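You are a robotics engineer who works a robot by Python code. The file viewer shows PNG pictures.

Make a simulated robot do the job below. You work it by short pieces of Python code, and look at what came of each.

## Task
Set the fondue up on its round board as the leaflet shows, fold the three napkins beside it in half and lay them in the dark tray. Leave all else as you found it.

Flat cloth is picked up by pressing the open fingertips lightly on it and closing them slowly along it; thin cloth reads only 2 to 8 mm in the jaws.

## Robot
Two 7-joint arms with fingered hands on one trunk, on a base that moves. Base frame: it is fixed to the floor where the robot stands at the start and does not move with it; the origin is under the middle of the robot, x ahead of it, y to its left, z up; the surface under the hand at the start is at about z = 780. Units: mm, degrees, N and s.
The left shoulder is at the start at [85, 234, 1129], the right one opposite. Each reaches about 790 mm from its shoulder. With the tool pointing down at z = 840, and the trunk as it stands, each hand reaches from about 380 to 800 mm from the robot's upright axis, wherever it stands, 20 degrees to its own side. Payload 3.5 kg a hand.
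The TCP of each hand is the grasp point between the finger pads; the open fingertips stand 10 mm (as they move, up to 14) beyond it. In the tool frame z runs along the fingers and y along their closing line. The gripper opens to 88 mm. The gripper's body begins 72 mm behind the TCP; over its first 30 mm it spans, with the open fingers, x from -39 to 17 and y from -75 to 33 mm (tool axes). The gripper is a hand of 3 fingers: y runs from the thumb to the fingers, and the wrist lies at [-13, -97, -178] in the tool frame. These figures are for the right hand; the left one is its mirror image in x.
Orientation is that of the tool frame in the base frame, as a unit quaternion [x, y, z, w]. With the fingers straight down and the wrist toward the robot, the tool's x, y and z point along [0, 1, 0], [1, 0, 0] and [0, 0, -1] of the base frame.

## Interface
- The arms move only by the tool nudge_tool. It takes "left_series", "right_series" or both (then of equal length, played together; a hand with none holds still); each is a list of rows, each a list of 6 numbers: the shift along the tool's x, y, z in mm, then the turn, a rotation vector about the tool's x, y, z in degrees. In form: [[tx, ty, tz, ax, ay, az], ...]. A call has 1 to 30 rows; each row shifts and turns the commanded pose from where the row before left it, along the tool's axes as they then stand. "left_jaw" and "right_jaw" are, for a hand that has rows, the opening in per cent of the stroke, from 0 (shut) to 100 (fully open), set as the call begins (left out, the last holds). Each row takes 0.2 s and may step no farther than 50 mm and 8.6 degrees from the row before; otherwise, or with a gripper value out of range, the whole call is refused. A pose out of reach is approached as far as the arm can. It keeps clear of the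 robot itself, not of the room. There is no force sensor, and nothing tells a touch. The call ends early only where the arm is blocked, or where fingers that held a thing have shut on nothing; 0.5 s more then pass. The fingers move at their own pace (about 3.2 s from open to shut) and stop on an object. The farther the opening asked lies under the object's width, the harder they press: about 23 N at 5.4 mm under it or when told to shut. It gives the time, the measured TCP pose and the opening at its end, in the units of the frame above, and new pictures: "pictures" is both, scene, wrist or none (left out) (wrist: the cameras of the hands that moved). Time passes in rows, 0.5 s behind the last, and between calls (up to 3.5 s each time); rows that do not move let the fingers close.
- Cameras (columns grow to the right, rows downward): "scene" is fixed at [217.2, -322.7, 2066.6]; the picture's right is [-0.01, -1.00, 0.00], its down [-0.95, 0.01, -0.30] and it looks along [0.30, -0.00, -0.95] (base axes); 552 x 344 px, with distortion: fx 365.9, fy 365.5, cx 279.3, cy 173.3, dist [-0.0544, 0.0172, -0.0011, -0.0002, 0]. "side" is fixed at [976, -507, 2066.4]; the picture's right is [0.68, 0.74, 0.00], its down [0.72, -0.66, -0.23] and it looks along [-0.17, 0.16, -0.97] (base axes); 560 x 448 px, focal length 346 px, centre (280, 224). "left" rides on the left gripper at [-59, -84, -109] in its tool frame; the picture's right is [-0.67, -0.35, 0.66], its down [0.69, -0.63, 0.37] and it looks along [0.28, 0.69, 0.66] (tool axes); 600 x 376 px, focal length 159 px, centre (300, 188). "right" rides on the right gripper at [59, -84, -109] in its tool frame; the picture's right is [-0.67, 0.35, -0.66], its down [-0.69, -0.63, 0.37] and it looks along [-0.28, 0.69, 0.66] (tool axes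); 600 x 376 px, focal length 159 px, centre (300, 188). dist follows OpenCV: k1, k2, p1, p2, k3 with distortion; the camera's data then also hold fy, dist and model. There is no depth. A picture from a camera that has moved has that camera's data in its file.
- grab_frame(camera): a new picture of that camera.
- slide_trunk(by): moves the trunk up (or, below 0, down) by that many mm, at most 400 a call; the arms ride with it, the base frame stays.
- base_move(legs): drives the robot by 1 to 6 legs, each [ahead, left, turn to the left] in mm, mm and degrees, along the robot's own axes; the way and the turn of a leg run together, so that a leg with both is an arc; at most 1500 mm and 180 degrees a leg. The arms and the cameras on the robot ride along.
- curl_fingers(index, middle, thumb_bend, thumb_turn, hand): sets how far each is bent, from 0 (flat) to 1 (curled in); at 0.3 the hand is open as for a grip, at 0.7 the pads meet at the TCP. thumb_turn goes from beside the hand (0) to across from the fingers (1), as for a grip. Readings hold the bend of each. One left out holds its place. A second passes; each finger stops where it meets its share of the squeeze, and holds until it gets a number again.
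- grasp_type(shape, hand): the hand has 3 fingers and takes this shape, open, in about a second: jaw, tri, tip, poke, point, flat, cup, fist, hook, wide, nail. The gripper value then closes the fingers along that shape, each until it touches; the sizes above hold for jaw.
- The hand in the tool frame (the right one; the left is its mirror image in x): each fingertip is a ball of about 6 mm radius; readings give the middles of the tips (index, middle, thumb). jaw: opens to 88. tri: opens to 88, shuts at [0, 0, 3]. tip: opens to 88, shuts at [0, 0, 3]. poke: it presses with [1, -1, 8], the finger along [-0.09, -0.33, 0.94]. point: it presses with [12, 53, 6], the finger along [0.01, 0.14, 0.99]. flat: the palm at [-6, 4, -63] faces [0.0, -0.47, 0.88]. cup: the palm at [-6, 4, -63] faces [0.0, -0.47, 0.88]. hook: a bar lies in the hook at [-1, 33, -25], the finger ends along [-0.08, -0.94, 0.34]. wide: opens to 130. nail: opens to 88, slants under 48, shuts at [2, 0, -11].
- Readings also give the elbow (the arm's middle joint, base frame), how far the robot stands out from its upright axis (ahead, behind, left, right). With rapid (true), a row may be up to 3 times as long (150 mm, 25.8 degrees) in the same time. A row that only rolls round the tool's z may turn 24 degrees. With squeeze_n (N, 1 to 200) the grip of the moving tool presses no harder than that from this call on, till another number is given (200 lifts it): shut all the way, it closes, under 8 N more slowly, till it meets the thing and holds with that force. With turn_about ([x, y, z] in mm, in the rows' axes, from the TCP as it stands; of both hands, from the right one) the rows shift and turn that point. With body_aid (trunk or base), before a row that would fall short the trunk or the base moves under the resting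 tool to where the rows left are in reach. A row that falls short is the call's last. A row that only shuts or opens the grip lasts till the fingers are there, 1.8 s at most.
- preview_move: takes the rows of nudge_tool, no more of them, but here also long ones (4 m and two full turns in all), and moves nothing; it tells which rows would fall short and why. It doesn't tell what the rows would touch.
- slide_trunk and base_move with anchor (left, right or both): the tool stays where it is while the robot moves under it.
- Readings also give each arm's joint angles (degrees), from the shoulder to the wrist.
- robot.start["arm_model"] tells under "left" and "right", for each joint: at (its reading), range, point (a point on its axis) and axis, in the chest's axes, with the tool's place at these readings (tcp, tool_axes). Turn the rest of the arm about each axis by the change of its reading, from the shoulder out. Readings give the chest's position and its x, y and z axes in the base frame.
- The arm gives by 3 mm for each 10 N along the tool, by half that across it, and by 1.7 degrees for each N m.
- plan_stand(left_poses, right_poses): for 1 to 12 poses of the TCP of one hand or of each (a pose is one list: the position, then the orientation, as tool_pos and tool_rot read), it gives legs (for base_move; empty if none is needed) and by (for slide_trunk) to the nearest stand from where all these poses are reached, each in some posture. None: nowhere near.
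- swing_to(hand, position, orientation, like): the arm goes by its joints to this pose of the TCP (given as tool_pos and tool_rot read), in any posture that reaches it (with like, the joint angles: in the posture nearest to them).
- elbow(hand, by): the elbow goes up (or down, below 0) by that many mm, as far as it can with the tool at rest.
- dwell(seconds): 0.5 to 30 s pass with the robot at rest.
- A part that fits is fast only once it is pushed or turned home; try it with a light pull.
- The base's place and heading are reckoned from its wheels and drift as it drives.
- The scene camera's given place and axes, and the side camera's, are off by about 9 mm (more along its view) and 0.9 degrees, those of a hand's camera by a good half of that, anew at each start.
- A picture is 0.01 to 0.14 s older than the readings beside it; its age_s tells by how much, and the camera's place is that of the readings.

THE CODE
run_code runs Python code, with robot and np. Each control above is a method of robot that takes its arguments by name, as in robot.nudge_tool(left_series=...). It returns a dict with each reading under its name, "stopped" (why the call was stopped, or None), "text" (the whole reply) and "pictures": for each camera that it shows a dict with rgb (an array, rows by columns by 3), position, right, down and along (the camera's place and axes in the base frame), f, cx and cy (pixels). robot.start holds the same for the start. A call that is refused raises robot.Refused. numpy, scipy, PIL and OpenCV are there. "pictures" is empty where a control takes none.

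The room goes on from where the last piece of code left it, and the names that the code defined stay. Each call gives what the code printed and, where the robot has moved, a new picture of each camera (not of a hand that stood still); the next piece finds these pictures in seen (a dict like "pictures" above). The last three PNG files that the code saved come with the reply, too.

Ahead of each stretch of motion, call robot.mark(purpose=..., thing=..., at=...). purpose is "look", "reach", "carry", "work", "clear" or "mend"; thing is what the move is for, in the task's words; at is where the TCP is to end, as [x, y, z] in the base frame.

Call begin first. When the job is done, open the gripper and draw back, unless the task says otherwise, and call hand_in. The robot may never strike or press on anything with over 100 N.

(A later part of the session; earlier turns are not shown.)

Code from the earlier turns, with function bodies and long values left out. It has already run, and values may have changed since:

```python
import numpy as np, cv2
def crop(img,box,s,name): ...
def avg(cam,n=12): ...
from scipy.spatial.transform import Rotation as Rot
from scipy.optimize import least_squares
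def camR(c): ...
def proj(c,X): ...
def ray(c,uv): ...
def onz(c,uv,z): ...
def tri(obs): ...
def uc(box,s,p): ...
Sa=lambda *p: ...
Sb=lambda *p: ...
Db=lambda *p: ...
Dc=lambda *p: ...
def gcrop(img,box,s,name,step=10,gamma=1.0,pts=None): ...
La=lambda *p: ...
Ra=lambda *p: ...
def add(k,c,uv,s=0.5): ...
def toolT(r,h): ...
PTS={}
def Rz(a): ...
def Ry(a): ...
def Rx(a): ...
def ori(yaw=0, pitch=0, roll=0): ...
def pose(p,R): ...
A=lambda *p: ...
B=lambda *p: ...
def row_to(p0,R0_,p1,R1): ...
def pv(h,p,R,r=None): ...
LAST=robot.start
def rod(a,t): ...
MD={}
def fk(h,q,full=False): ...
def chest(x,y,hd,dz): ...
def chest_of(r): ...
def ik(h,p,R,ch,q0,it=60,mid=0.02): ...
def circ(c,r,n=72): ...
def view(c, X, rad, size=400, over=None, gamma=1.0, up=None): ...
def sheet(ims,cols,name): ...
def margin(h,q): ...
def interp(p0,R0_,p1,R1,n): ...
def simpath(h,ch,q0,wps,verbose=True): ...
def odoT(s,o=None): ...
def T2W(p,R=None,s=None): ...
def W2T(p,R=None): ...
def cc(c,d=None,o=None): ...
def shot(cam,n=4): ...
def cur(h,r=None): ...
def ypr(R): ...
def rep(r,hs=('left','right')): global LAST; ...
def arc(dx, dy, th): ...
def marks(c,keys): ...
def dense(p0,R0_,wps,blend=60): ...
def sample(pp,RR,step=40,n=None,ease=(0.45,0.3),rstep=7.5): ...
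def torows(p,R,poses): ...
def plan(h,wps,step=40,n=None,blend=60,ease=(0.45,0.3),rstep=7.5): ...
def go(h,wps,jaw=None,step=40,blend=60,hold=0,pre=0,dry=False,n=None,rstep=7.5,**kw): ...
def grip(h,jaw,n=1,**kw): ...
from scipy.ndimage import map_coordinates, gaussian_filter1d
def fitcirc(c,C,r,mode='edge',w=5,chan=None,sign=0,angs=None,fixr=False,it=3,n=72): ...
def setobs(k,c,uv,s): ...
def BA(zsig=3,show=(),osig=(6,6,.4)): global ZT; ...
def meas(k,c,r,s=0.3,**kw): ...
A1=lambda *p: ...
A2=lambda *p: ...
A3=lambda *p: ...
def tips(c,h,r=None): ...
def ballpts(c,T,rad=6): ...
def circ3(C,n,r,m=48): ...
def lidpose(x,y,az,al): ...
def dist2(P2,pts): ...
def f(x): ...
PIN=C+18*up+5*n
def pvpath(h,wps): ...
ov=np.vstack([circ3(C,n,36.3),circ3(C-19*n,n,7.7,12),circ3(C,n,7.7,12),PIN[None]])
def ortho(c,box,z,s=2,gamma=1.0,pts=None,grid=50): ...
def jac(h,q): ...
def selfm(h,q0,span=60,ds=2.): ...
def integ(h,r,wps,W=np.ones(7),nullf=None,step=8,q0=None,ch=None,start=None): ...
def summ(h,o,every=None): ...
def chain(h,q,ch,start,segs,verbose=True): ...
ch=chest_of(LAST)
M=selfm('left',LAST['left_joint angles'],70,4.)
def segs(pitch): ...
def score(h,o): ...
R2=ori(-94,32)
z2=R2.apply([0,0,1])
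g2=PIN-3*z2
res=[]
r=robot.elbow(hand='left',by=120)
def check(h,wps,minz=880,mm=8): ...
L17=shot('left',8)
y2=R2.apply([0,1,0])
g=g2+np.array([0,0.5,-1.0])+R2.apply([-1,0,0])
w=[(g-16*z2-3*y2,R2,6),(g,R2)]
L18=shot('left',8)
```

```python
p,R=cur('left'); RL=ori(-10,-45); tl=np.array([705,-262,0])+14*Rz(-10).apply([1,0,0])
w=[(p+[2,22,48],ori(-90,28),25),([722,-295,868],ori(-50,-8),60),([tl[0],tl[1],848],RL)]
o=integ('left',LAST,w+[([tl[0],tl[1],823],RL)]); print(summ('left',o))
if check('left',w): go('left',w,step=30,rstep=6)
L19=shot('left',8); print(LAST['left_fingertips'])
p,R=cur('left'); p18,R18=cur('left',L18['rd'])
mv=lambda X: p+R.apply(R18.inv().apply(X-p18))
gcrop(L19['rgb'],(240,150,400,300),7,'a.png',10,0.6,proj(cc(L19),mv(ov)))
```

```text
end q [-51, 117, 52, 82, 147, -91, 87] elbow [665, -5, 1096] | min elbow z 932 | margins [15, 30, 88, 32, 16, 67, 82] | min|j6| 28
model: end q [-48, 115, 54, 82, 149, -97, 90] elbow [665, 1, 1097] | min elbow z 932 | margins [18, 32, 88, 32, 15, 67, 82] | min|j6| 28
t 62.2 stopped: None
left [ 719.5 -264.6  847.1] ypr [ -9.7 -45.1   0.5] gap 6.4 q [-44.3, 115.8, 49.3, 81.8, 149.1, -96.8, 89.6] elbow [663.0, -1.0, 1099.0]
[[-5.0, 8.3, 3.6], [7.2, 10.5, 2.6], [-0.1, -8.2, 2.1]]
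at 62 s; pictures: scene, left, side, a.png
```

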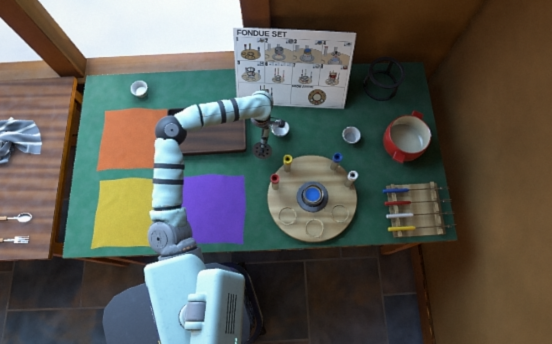

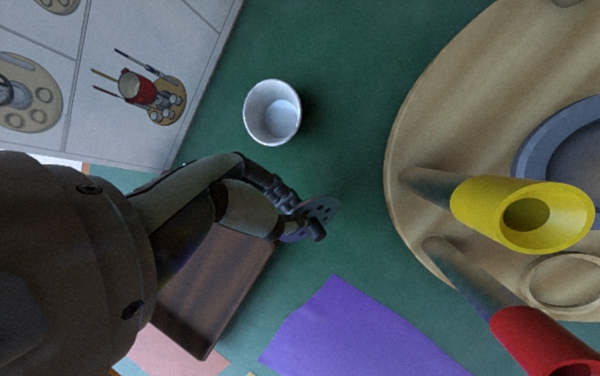

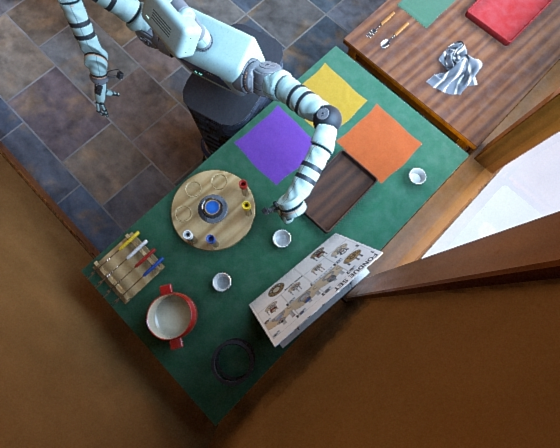

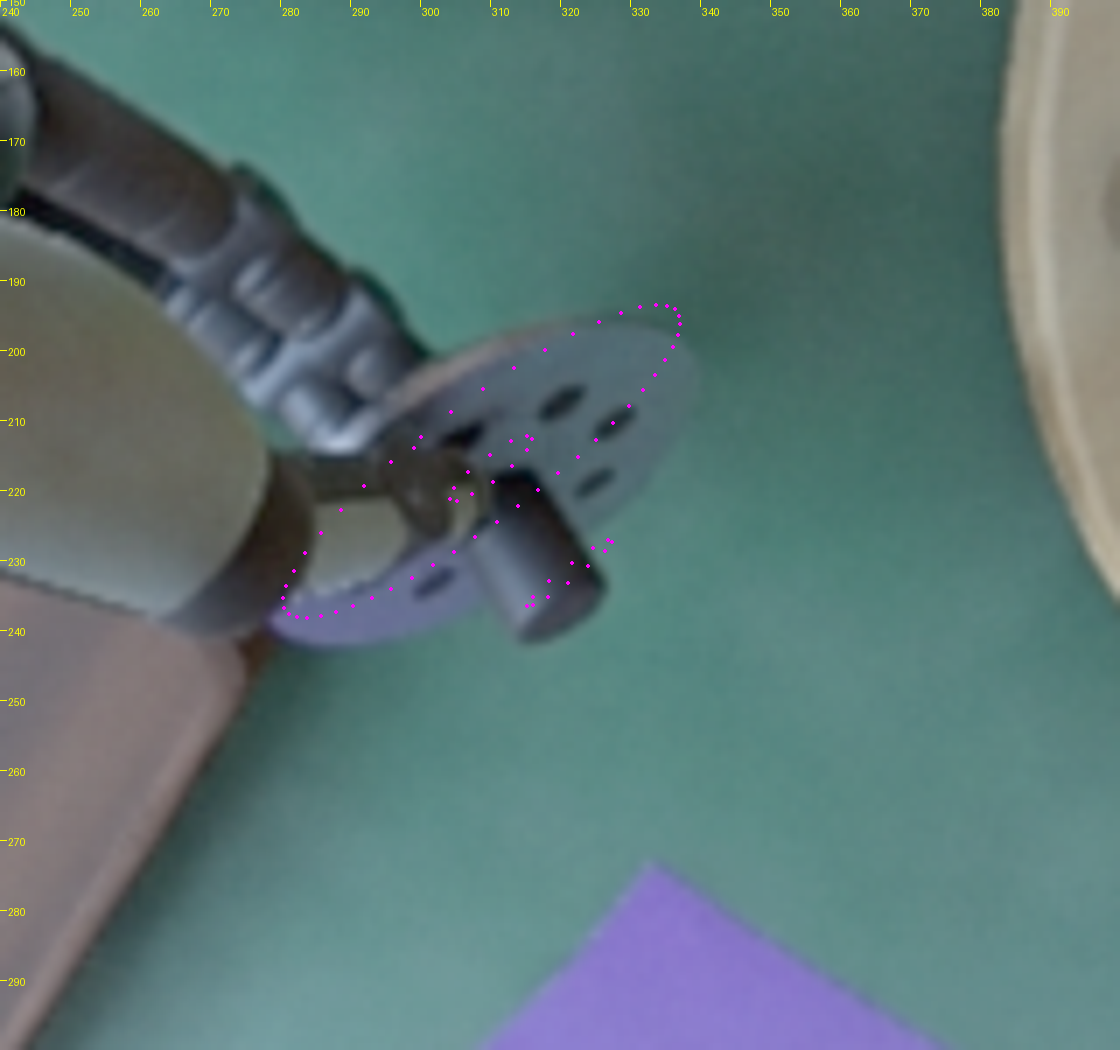

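```python
p,R=cur('left')
w=[(np.array([716,-262,826.]),RL,5),(np.array([721,-262,821.]),RL)]
if check('left',w): go('left',w,step=12)
w=[(np.array([742,-257,810.]),RL,8),(np.array([764,-252,810.]),RL)]
if check('left',w): go('left',w,step=8,jaw=30,pre=3)
L20=shot('left',6)
gcrop(L20['rgb'],(240,150,420,310),6,'a.png',10,0.6)
```

```text
model: end q [-47, 117, 48, 82, 147, -90, 86] elbow [665, -4, 1097] | min elbow z 1096 | margins [19, 30, 98, 61, 16, 69, 83] | min|j6| 90
t 63.3 stopped: None
left [ 721.3 -261.7  821.3] ypr [-10.2 -45.3  -0.1] gap 6.4 q [-47.2, 116.5, 47.2, 82.2, 147.7, -90.1, 85.1] elbow [663.0, -4.0, 1097.0]
model: end q [-53, 120, 45, 71, 153, -89, 74] elbow [664, -22, 1095] | min elbow z 1094 | margins [13, 27, 100, 64, 11, 74, 89] | min|j6| 88
t 67.0 stopped: None
left [ 763.6 -252.6  810.3] ypr [-10.3 -45.1  -0.1] gap 29.6 q [-52.5, 120.4, 44.6, 70.6, 153.7, -88.3, 73.3] elbow [662.0, -23.0, 1096.0]
at 67 s; pictures: scene, left, side, a.png
```

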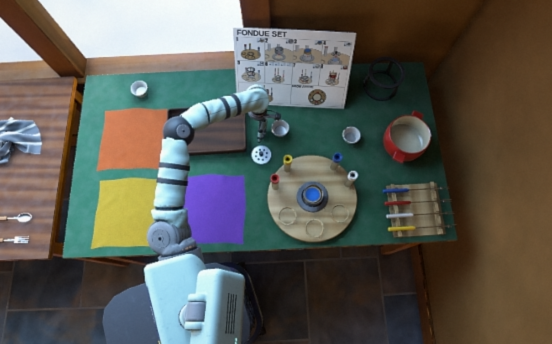

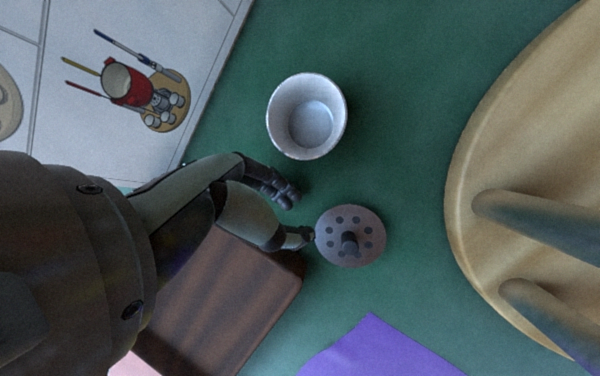

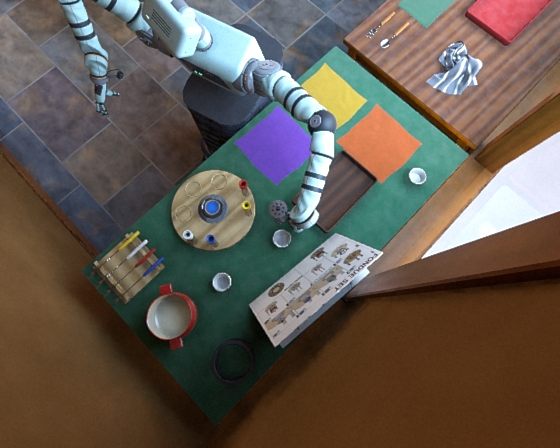

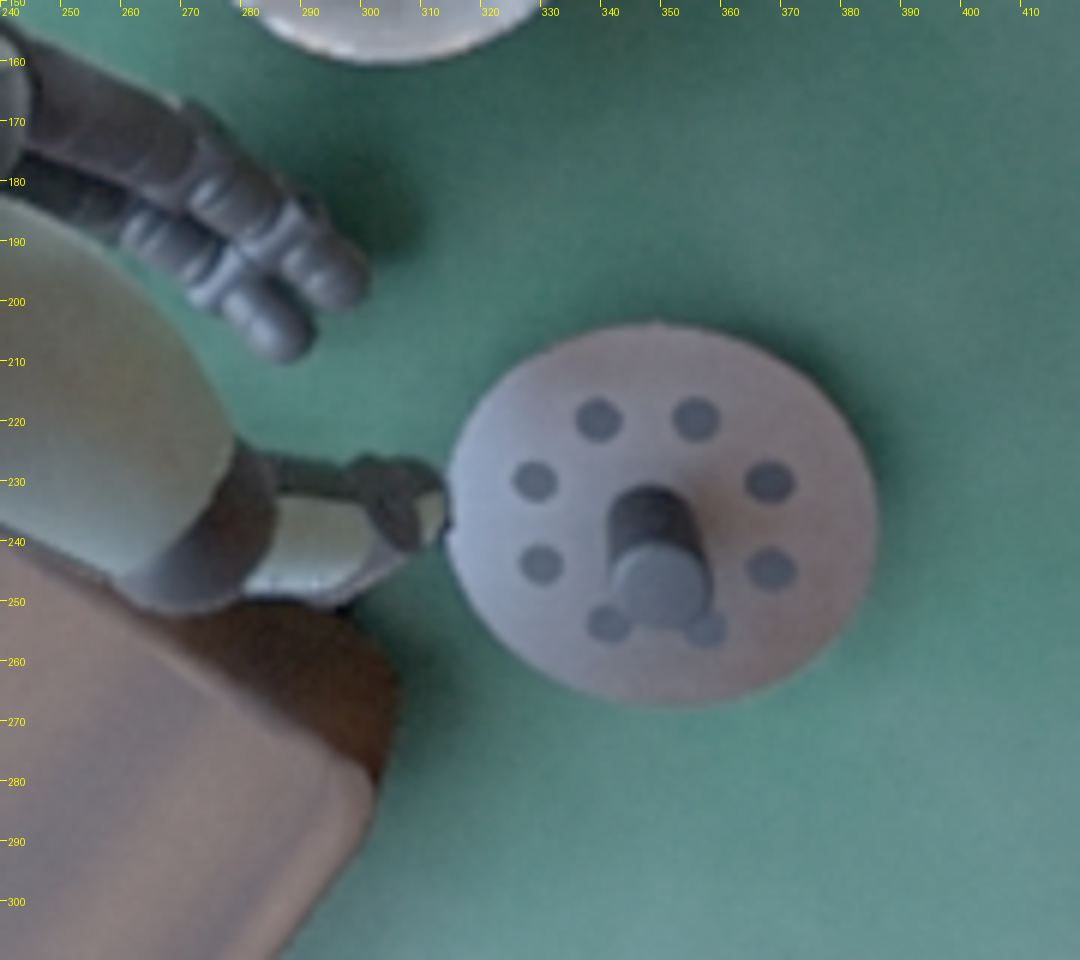

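```python
C0=onz(cc(L20),[349.5,235.5],789.6); Cl,rr,uv,q=fitcirc(L20,C0,36.2,w=4); print(Cl,rr,q, 'knob top',onz(cc(L20),[350,247.5],808.5))
R=ori(-50); t=Cl-R.apply([0.8,0,0])
w=[([758,-255,850],ori(-18,-35),25),([t[0]+4,t[1],850],ori(-45,-5),20),([t[0],t[1],826],R)]
o=integ('left',LAST,w+[([t[0],t[1],801],R),([t[0],t[1],955],R),([540,-436,955],R),([540,-436,850],R)]); print(summ('left',o))
robot.mark(purpose='mend',thing='burner lid',at=[t[0],t[1],801])
if check('left',w): go('left',w,step=30)
L21=shot('left',8)
Cl2,rr,uv,q=fitcirc(L21,Cl,36.2,angs=range(-180,70,5),w=3); print(Cl2,rr,q)
gcrop(L21['rgb'],(240,150,400,300),7,'a.png',10,0.6,proj(cc(L21),np.vstack([circ(Cl2,36.2,36),circ([Cl2[0],Cl2[1],808.5],7.7,16),ballpts(L21,tips(L21,'left'),5)])))
```

```text
[ 706.171564   -254.52464569  789.6       ] 36.02825408474922 (72, 0.11) knob top [ 706.16322578 -254.35113784  808.5       ]
end q [-48, 140, 65, 113, 90, -76, 115] elbow [624, -118, 1129] | min elbow z 1027 | margins [15, 7, 75, 19, 13, 70, 57] | min|j6| 69
model: end q [-35, 89, 50, 125, 83, -73, 76] elbow [657, 117, 1028] | min elbow z 1027 | margins [15, 28, 92, 19, 13, 71, 89] | min|j6| 72
t 69.5 stopped: None
left [ 705.7 -254.8  825.7] ypr [-49.7  -0.1   0.1] gap 29.6 q [-35.8, 89.0, 50.2, 124.4, 82.9, -71.8, 75.8] elbow [655.0, 117.0, 1031.0]
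[ 705.37540363 -253.9394628   789.6       ] 36.31600815752919 (50, 0.13)
at 69 s; pictures: scene, left, side, a.png
```

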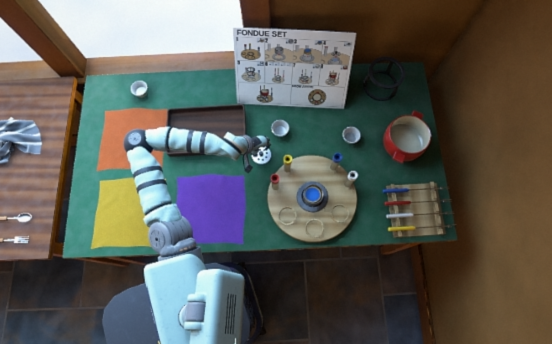

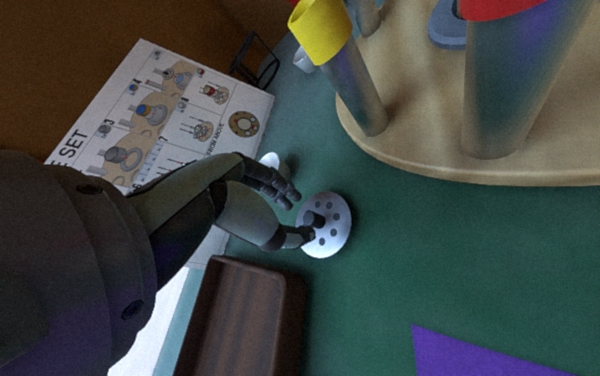

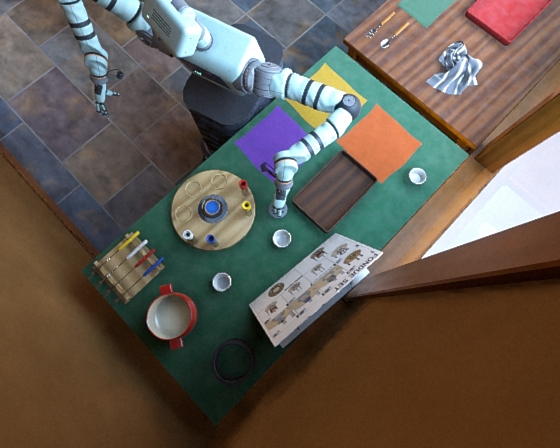

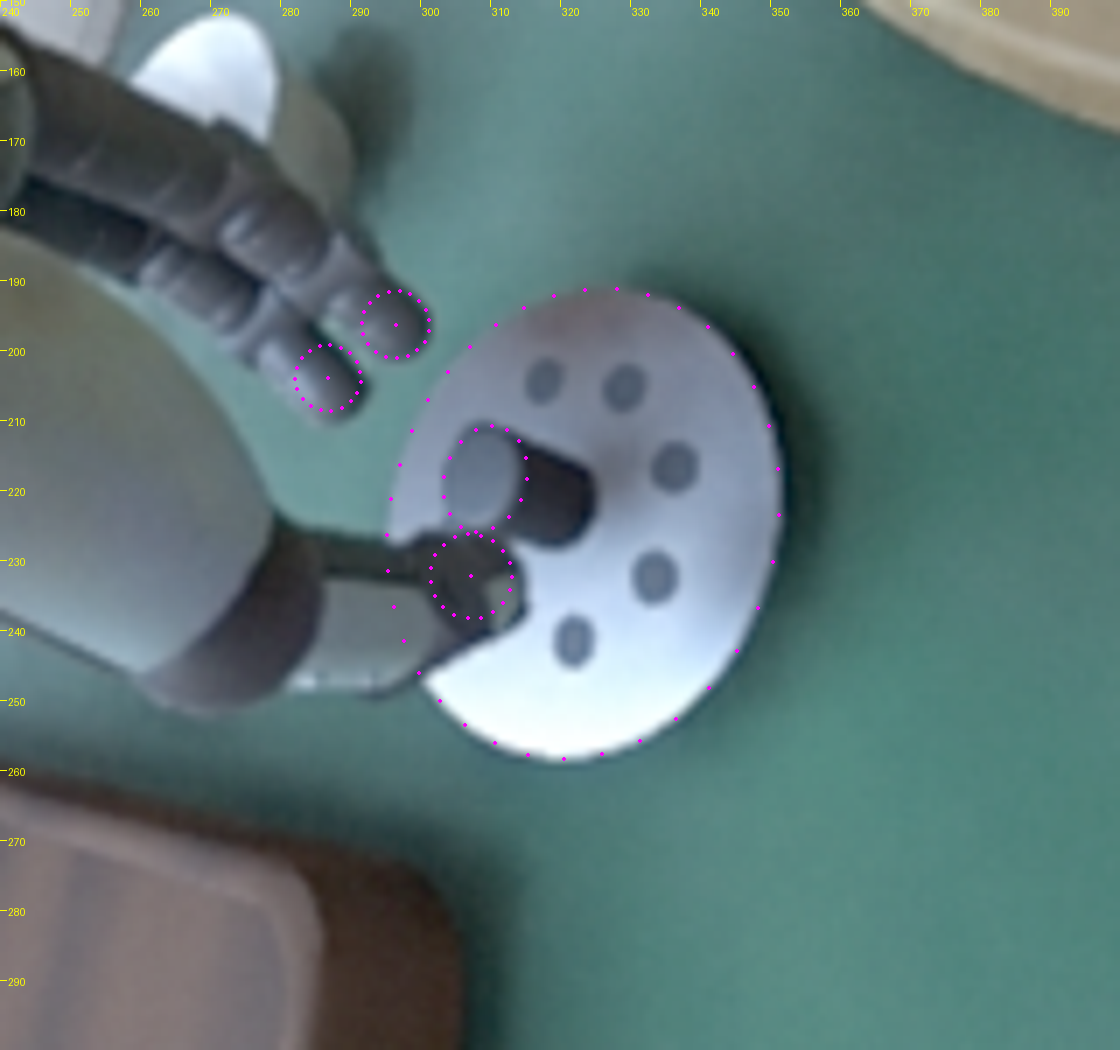

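```python
R=ori(-50); t=Cl2-R.apply([0.9,-0.5,0])
go('left',[([t[0],t[1],801.5],R)],step=14)
grip('left',6.8,n=2,squeeze_n=15)
L22=shot('left',8)
C2,rr,uv,q=fitcirc(L22,Cl2,36.3,angs=range(-180,-20,5),w=4,fixr=True); p,R=cur('left'); offL=R.inv().apply(C2-p); print(C2,q,offL)
gcrop(L22['rgb'],(250,160,360,280),9,'a.png',10,0.6,proj(cc(L22),np.vstack([circ(C2,36.3,36),ballpts(L22,tips(L22,'left'),5)])))
for yaw in(-50,-65,-80):
    o=integ('left',LAST,[([t[0],t[1],950],R),([540,-436,950],ori(yaw)),([540,-436,850],ori(yaw))]); print(yaw,summ('left',o))
```

```text
t 70.6 stopped: None
left [ 704.8 -254.8  802. ] ypr [-50.3  -0.1   0.1] gap 29.6 q [-35.4, 89.6, 44.9, 124.4, 77.5, -67.3, 76.6] elbow [656.0, 114.0, 1029.0]
t 72.5 stopped: None
left [ 704.8 -254.7  802.2] ypr [-50.2  -0.1   0.1] gap 9.9 q [-35.4, 89.5, 44.9, 124.4, 77.6, -67.3, 76.6] elbow [656.0, 115.0, 1029.0]
[[-4.5, 7.6, 3.3], [9.7, 9.6, 2.9], [-0.4, -10.9, 2.3]]
[ 707.13002733 -252.14455685  789.6       ] (32, 0.2) [ 3.38036529 -0.43740472 12.60922708]
-50 end q [-48, 140, 65, 113, 90, -76, 115] elbow [624, -117, 1129] | min elbow z 1029 | margins [18, 7, 76, 19, 57, 71, 57] | min|j6| 69
-65 end q [-48, 135, 64, 113, 87, -63, 95] elbow [634, -98, 1126] | min elbow z 1029 | margins [18, 12, 76, 19, 56, 72, 77] | min|j6| 63
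-80 end q [-48, 132, 63, 112, 89, -51, 71] elbow [640, -84, 1123] | min elbow z 1029 | margins [18, 15, 77, 19, 55, 73, 95] | min|j6| 50
at 73 s; pictures: scene, left, side, a.png
```

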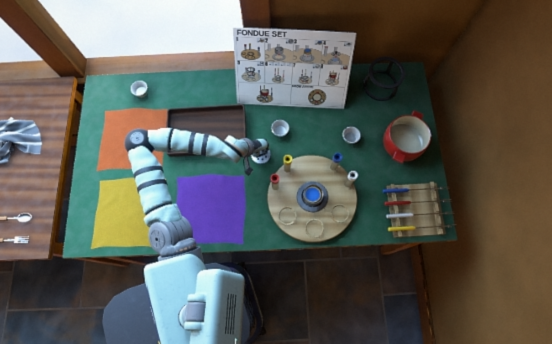

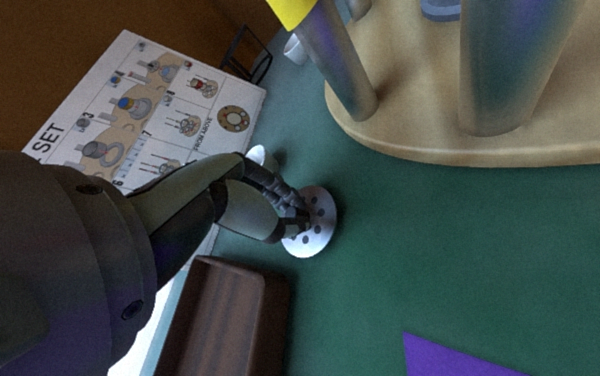

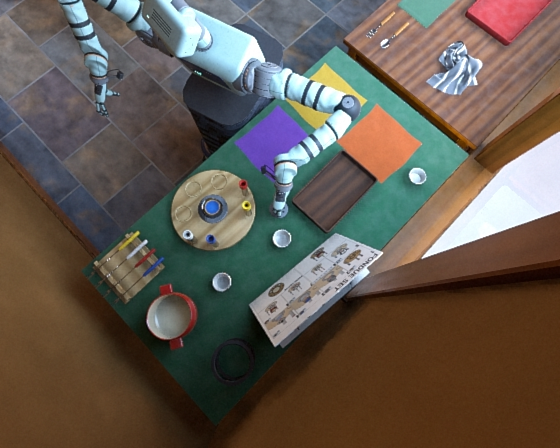

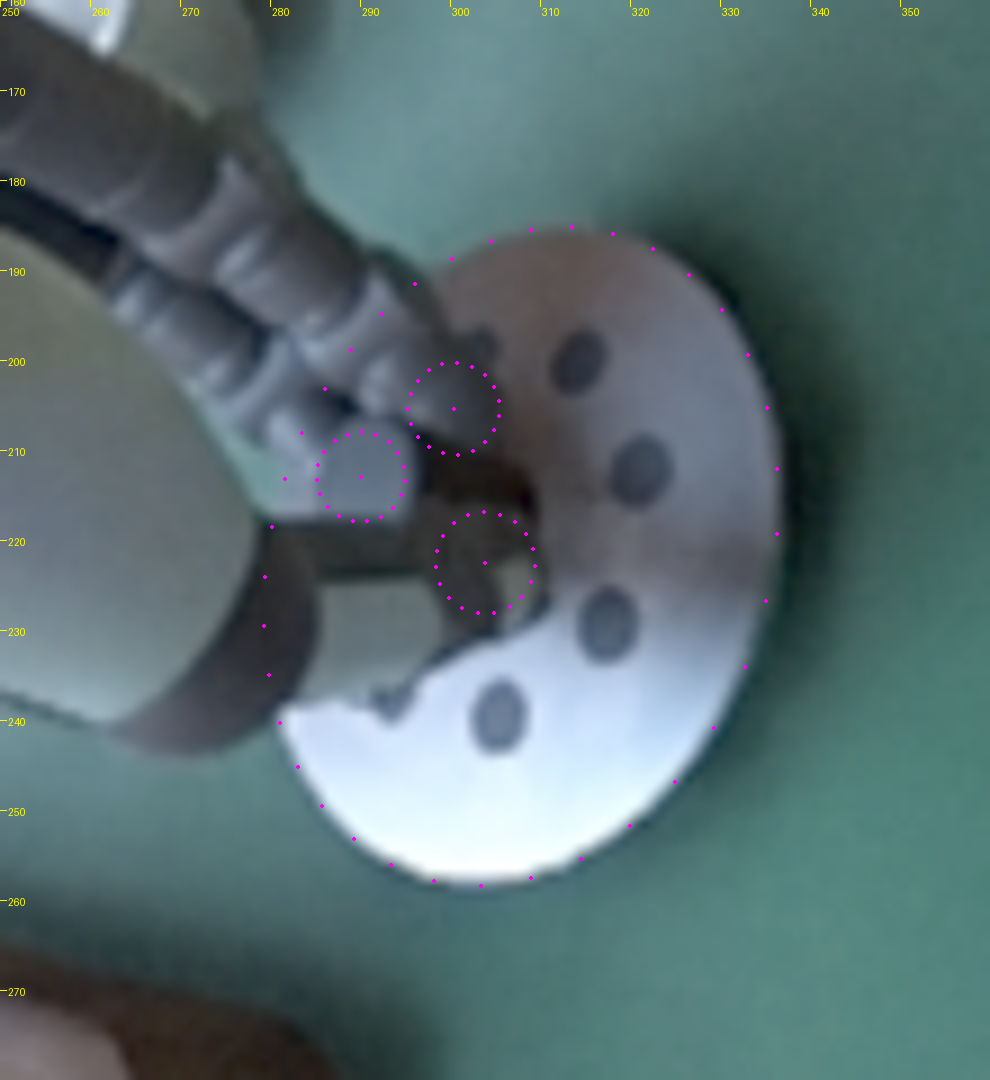

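```python
def fitcirc3(c,C,n,r,angs,w=4,free_tilt=True):
    cam=cc(c); img=c['rgb'].astype(float); x=np.r_[C,0,0]
    def pts(x,rr,a):
        Rt=Rot.from_rotvec(np.radians([x[3],x[4],0])); return x[:3]+Rt.apply(np.c_[rr*np.cos(a),rr*np.sin(a),0*a*rr])
    for it in range(3):
        E=[]
        for a in np.radians(list(angs)):
            rr=r+np.arange(-w,w,.2); uv=proj(cam,pts(x,rr,a+0*rr)); pr=np.array([map_coordinates(img[...,j],[uv[:,1]-.5,uv[:,0]-.5],order=1) for j in range(3)])
            g=np.linalg.norm(gaussian_filter1d(pr,2.5,axis=1,order=1,mode='nearest'),axis=0); E.append(uv[np.argmax(g)])
        def f(x):
            nn=Rot.from_rotvec(np.radians([x[3],x[4],0])).apply([0,0,1]); out=[]
            for uv in E:
                d=ray(cam,uv); X=cam['position']+d*((x[:3]-cam['position'])@nn)/(d@nn); out.append(np.linalg.norm(X-x[:3])-r)
            return np.r_[np.array(out)/0.3,(x[2]-C[2])/1.0,x[3:]/(10 if free_tilt else .01)]
        x=least_squares(f,x,loss='cauchy').x; w=max(2.5,w*.7)
    return x
p,R=cur('left')
robot.mark(purpose='carry',thing='burner lid',at=[538,-436,851])
go('left',[(p+[0,0,15],ori(-50))],step=10,hold=5); print(LAST['left_fingertips'])
L23=shot('left',8); p,R=cur('left')
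x=fitcirc3(L23,p+R.apply(offL),None,36.3,range(-185,-20,4)); print(R.inv().apply(x[:3]-p),x[3:])
p22,R22=cur('left',L22['rd']); x=fitcirc3(L22,C2,None,36.3,range(-185,-20,4)); print(R22.inv().apply(x[:3]-p22),x[3:])
sheet([gcrop(c['rgb'],(260,175,345,270),7,None,10,0.6) for c in (L22,L23)],2,'a.png')
```

```text
t 74.6 stopped: None
left [ 704.8 -254.9  816.2] ypr [-50.2   0.1  -0.1] gap 9.6 q [-35.4, 88.7, 48.0, 124.6, 80.6, -69.7, 75.6] elbow [655.0, 118.0, 1028.0]
[[-4.8, 6.0, 2.7], [9.7, 9.6, 2.9], [-1.0, -11.0, 1.6]]
[ 5.12134428  0.37601661 12.21462889] [ 3.12978307 -2.31441715]
[ 3.390669   -0.02599245 12.17448914] [ 2.00271336 -1.56757482]
at 75 s; pictures: scene, left, side, a.png
```

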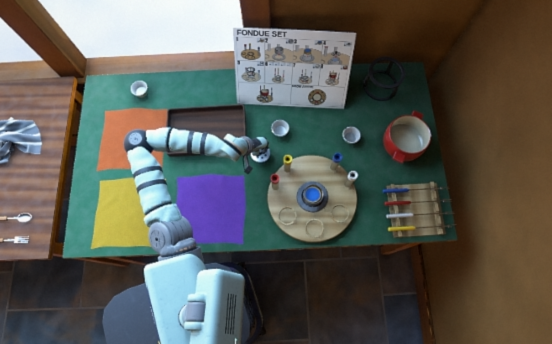

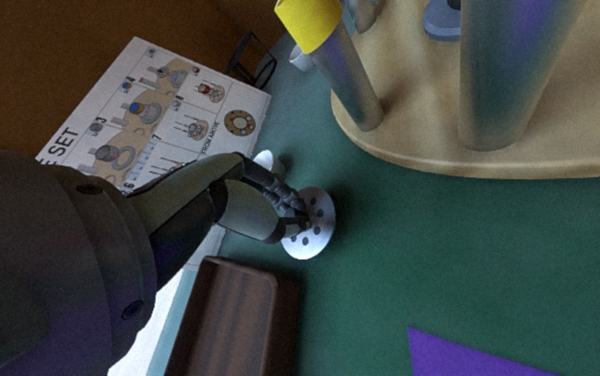

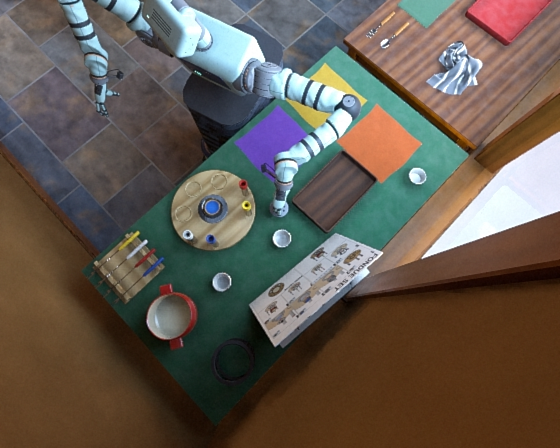

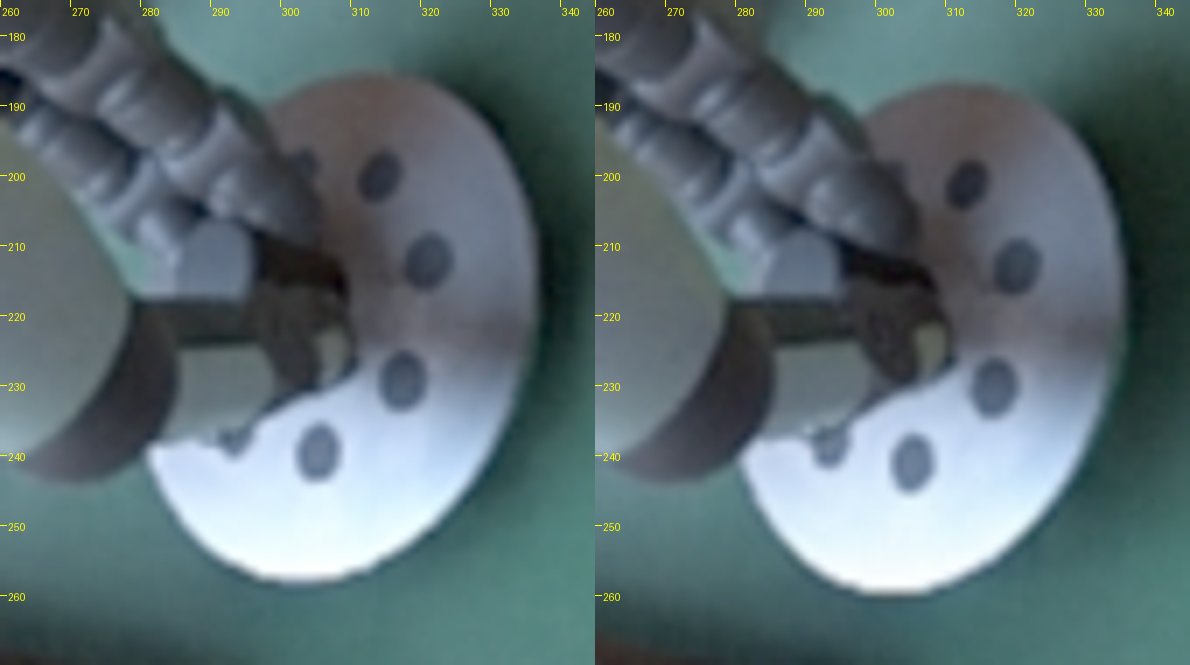

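```python
p,R=cur('left'); R=ori(-50)
robot.mark(purpose='mend',thing='burner lid',at=[708,-251,791])
go('left',[(np.array([p[0],p[1],802.0]),R)],step=14)
grip('left',88,n=11)
L24=shot('left',8)
Cl3,rr,uv,q=fitcirc(L24,[708.5,-251,789.6],36.3,angs=range(-180,40,5),w=5); print(Cl3,rr,q)
gcrop(L24['rgb'],(240,150,400,300),7,'a.png',10,0.6,proj(cc(L24),np.vstack([circ(Cl3,36.3,36)])))
```

```text
t 75.6 stopped: None
left [ 705.  -255.1  802.6] ypr [-50.2   0.2  -0.2] gap 9.3 q [-35.1, 89.2, 44.8, 124.4, 77.4, -67.1, 76.5] elbow [656.0, 116.0, 1028.0]
t 79.6 stopped: None
left [ 704.6 -255.   801.9] ypr [-50.2   0.1  -0.1] gap 82.6 q [-35.1, 89.2, 44.6, 124.5, 77.3, -67.1, 76.6] elbow [656.0, 116.0, 1028.0]
[[-4.5, 49.3, 2.1], [8.8, 50.1, 4.4], [0.9, -50.3, -0.5]]
[ 708.57267234 -250.13774846  789.6       ] 36.30690141778414 (44, 0.15)
at 80 s; pictures: scene, left, side, a.png
```

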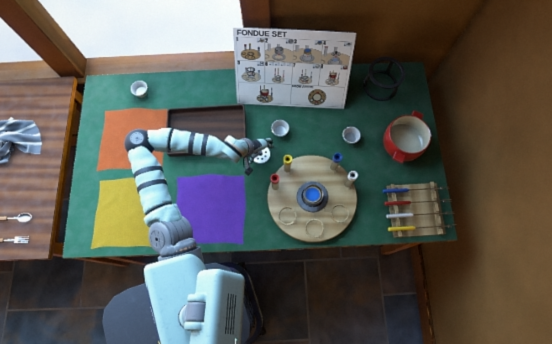

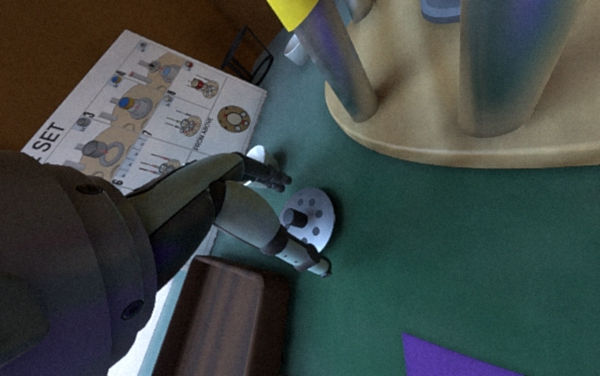

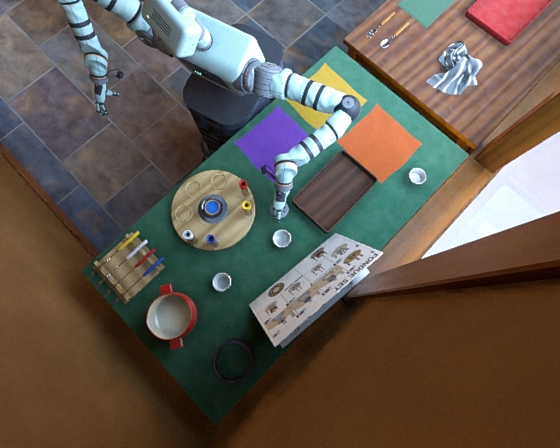

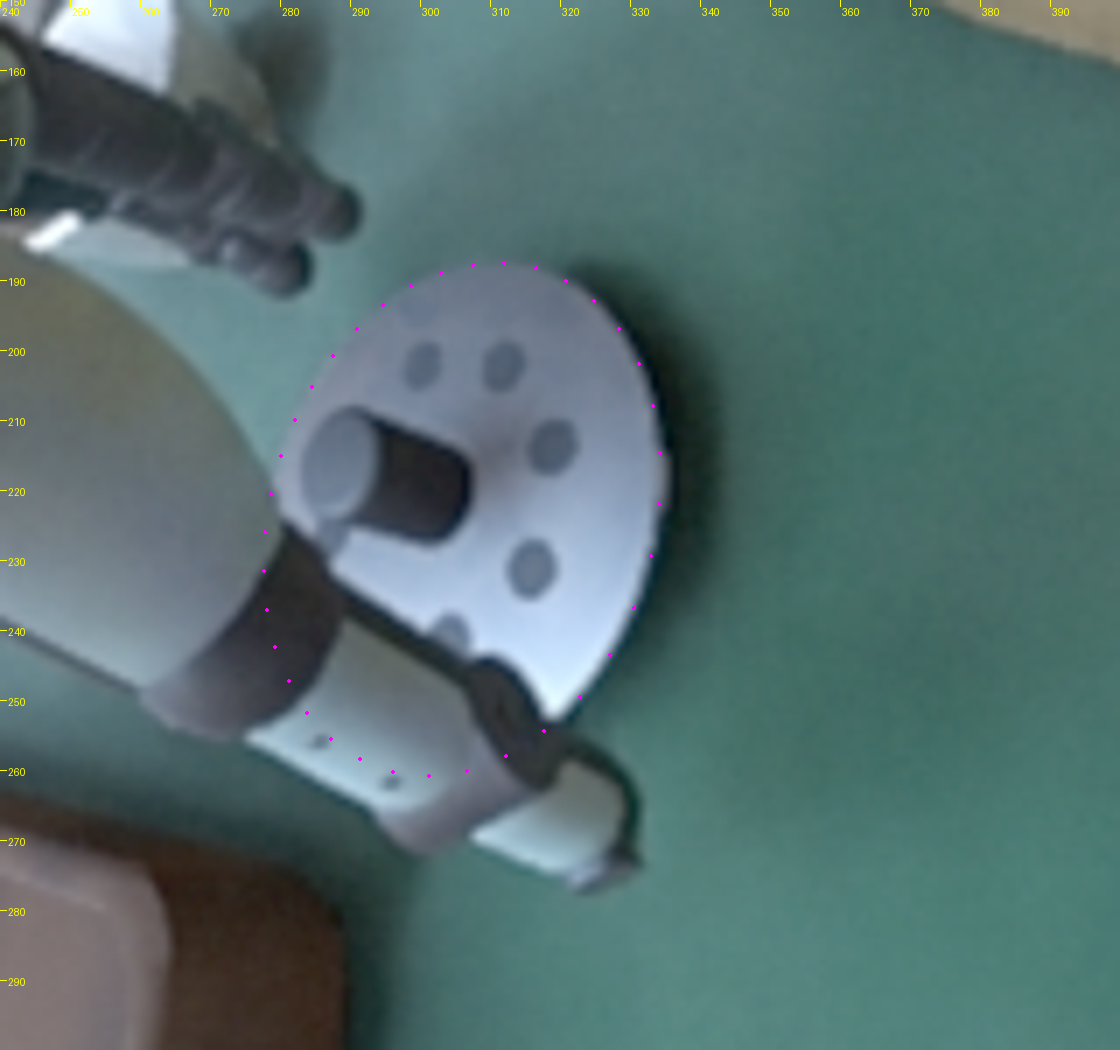

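```python
R=ori(-50); t=Cl3-R.apply([1.0,0,0])
go('left',[([t[0],t[1],791.2],R)],step=10)
grip('left',0,squeeze_n=9)
L25=shot('left',8); p,R=cur('left')
x=fitcirc3(L25,Cl3,None,36.3,range(-185,-20,4)); offL=R.inv().apply(x[:3]-p); print(x,offL)
gcrop(L25['rgb'],(250,160,360,280),9,'a.png',10,0.6,proj(cc(L25),np.vstack([circ(x[:3],36.3,36),ballpts(L25,tips(L25,'left'),5)])))
```

```text
t 80.7 stopped: None
left [ 708.4 -250.8  791.9] ypr [-49.7   0.    0.4] gap 82.6 q [-37.1, 89.8, 44.0, 124.1, 74.9, -65.1, 77.4] elbow [656.0, 115.0, 1031.0]
t 82.1 stopped: None
left [ 708.1 -250.4  791.7] ypr [-49.7  -0.1   0.3] gap 67.3 q [-37.1, 89.6, 44.0, 124.2, 75.0, -65.0, 77.3] elbow [656.0, 116.0, 1031.0]
[[-5.3, 40.9, 3.9], [8.9, 41.7, 3.3], [0.4, -36.6, 3.1]]
[ 7.10600882e+02 -2.50651797e+02  7.89485640e+02 -1.98450137e-02
  5.24655331e-01] [1.72217301 1.85307297 2.21881156]
at 82 s; pictures: scene, left, side, a.png
```

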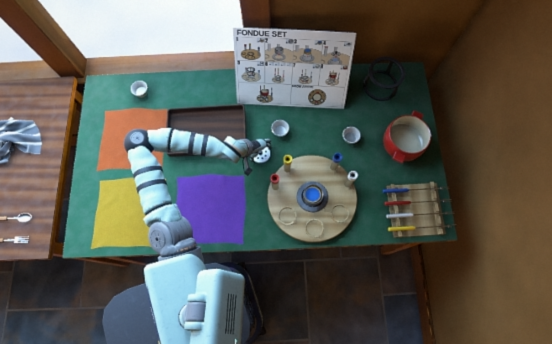

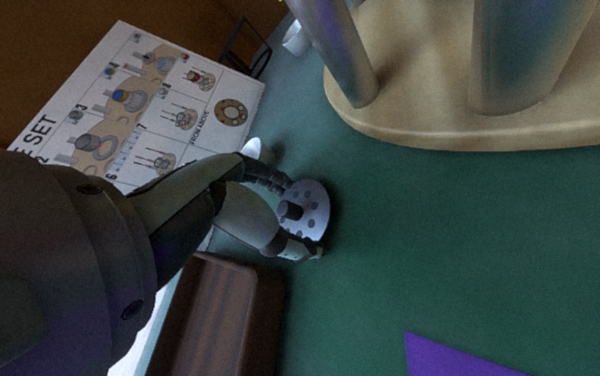

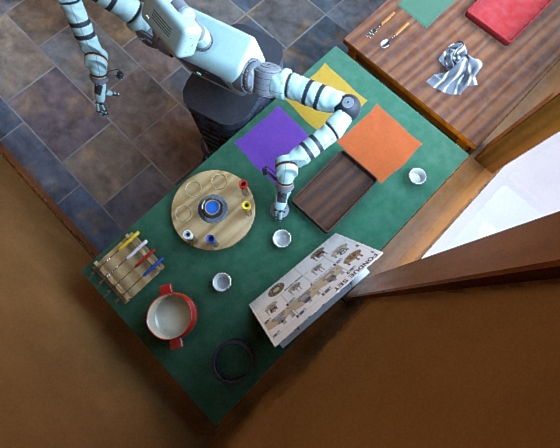

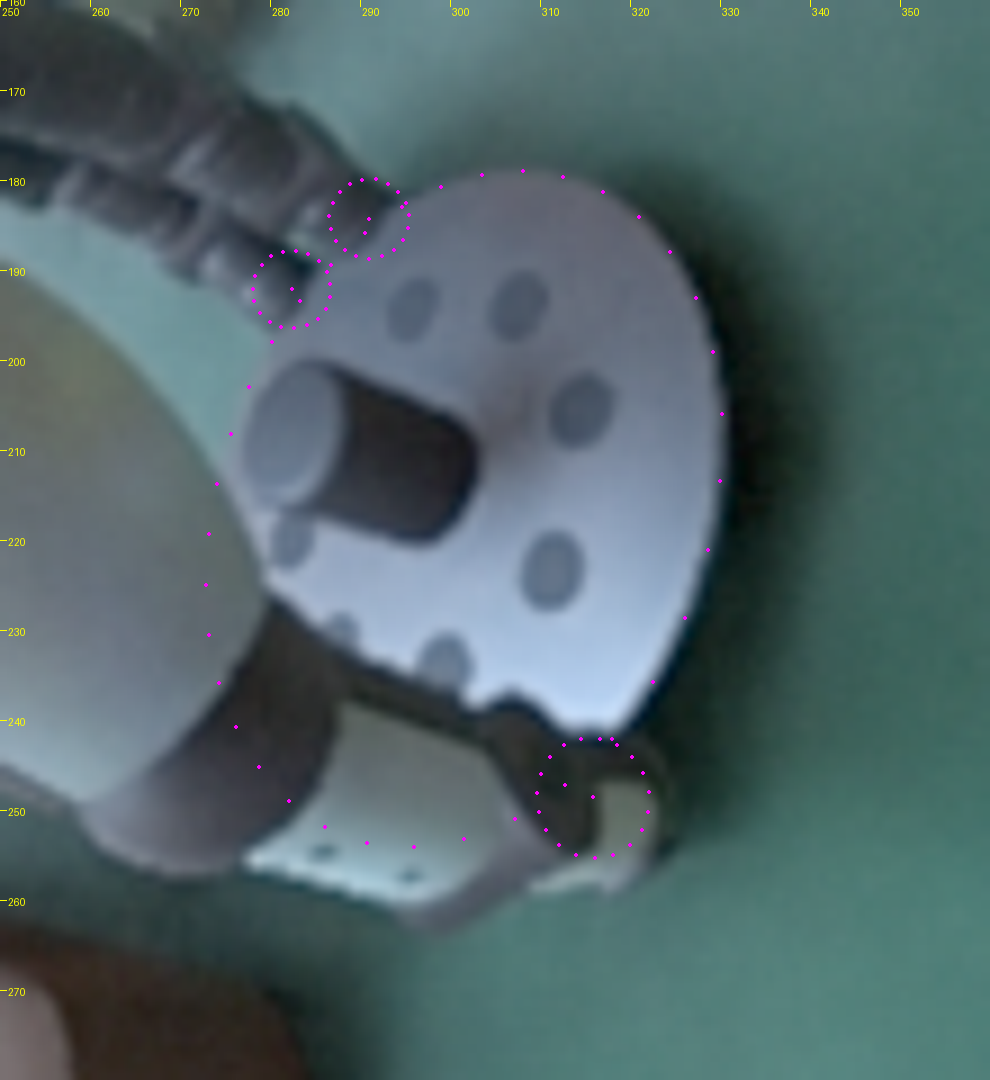

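```python
p,R=cur('left')
robot.mark(purpose='carry',thing='burner lid',at=[538,-436,842])
go('left',[(p+[0,0,15],ori(-50))],step=10,hold=5); print(LAST['left_fingertips'])
L26=shot('left',8); p,R=cur('left')
x=fitcirc3(L26,p+R.apply(offL),None,36.3,range(-185,-20,4)); print(R.inv().apply(x[:3]-p),x[3:])
sheet([gcrop(c['rgb'],(260,170,345,270),7,None,10,0.6) for c in (L25,L26)],2,'a.png')
```

```text
t 83.8 stopped: None
left [ 708.  -250.5  806.6] ypr [-50.2   0.2  -0.1] gap 67.3 q [-37.1, 88.4, 47.4, 124.5, 78.3, -67.2, 75.2] elbow [654.0, 121.0, 1029.0]
[[-5.3, 40.9, 3.9], [8.9, 41.7, 3.3], [0.4, -36.6, 3.1]]
[1.30986545 1.19455663 2.53839404] [-1.84062148  1.87236575]
at 84 s; pictures: scene, left, side, a.png
```

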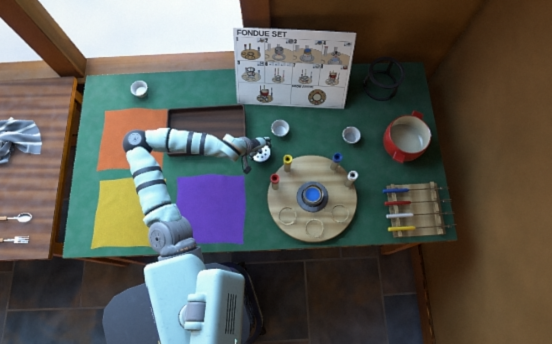

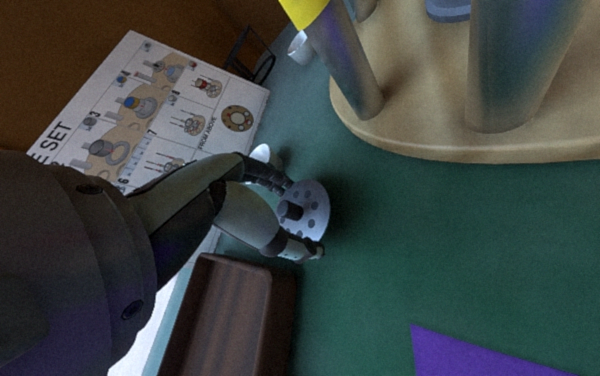

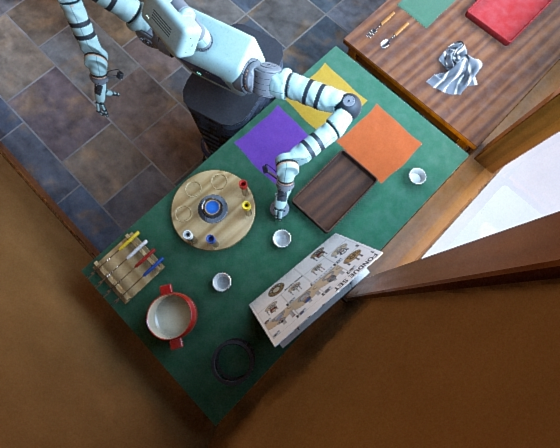

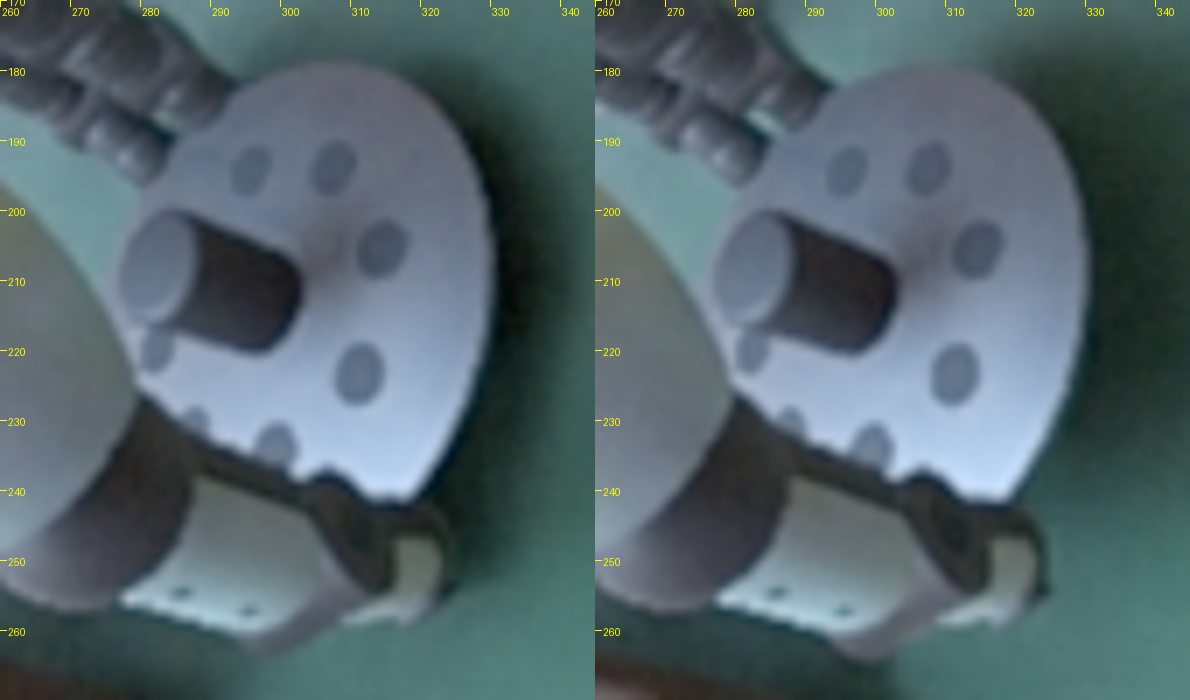

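```python
offL=np.array([1.6,1.6,2.4]); R=ori(-65); t=np.array([538.4,-435.8,0])-R.apply(offL); p,_=cur('left')
w=[([p[0],p[1],948],ori(-52),35),([t[0]+8,t[1]+8,945],R,45),([t[0],t[1],860],R)]
if check('left',w): go('left',w,step=36)
L27=shot('left',8); p,R=cur('left'); print(LAST['left_fingertips'])
x=fitcirc3(L27,p+R.apply(offL),None,36.3,range(-200,-40,4),w=3); print(x,R.inv().apply(x[:3]-p))
gcrop(L27['rgb'],(250,160,400,290),8,'a.png',10,0.6,proj(cc(L27),np.vstack([circ(p+R.apply(offL),36.3,36),circ([538.3,-435.9,836.8],35.2),circ(PTS['ring']+[0,0,1],38)])))
```

```text
model: end q [-48, 135, 66, 114, 89, -66, 94] elbow [635, -96, 1126] | min elbow z 1029 | margins [18, 12, 74, 20, 56, 73, 78] | min|j6| 65
t 87.2 stopped: None
left [ 536.2 -435.8  859.9] ypr [-65.   -0.4  -0. ] gap 67.3 q [-45.9, 135.0, 64.2, 113.9, 88.9, -64.4, 94.0] elbow [631.0, -96.0, 1130.0]
[[-5.3, 40.9, 3.9], [8.9, 41.7, 3.3], [0.4, -36.6, 3.1]]
[ 5.37260330e+02 -4.34819029e+02  8.57422229e+02 -2.34771298e+00
  8.07641618e-01] [ 1.40129624 -0.42946137  2.47959131]
at 87 s; pictures: scene, left, side, a.png
```

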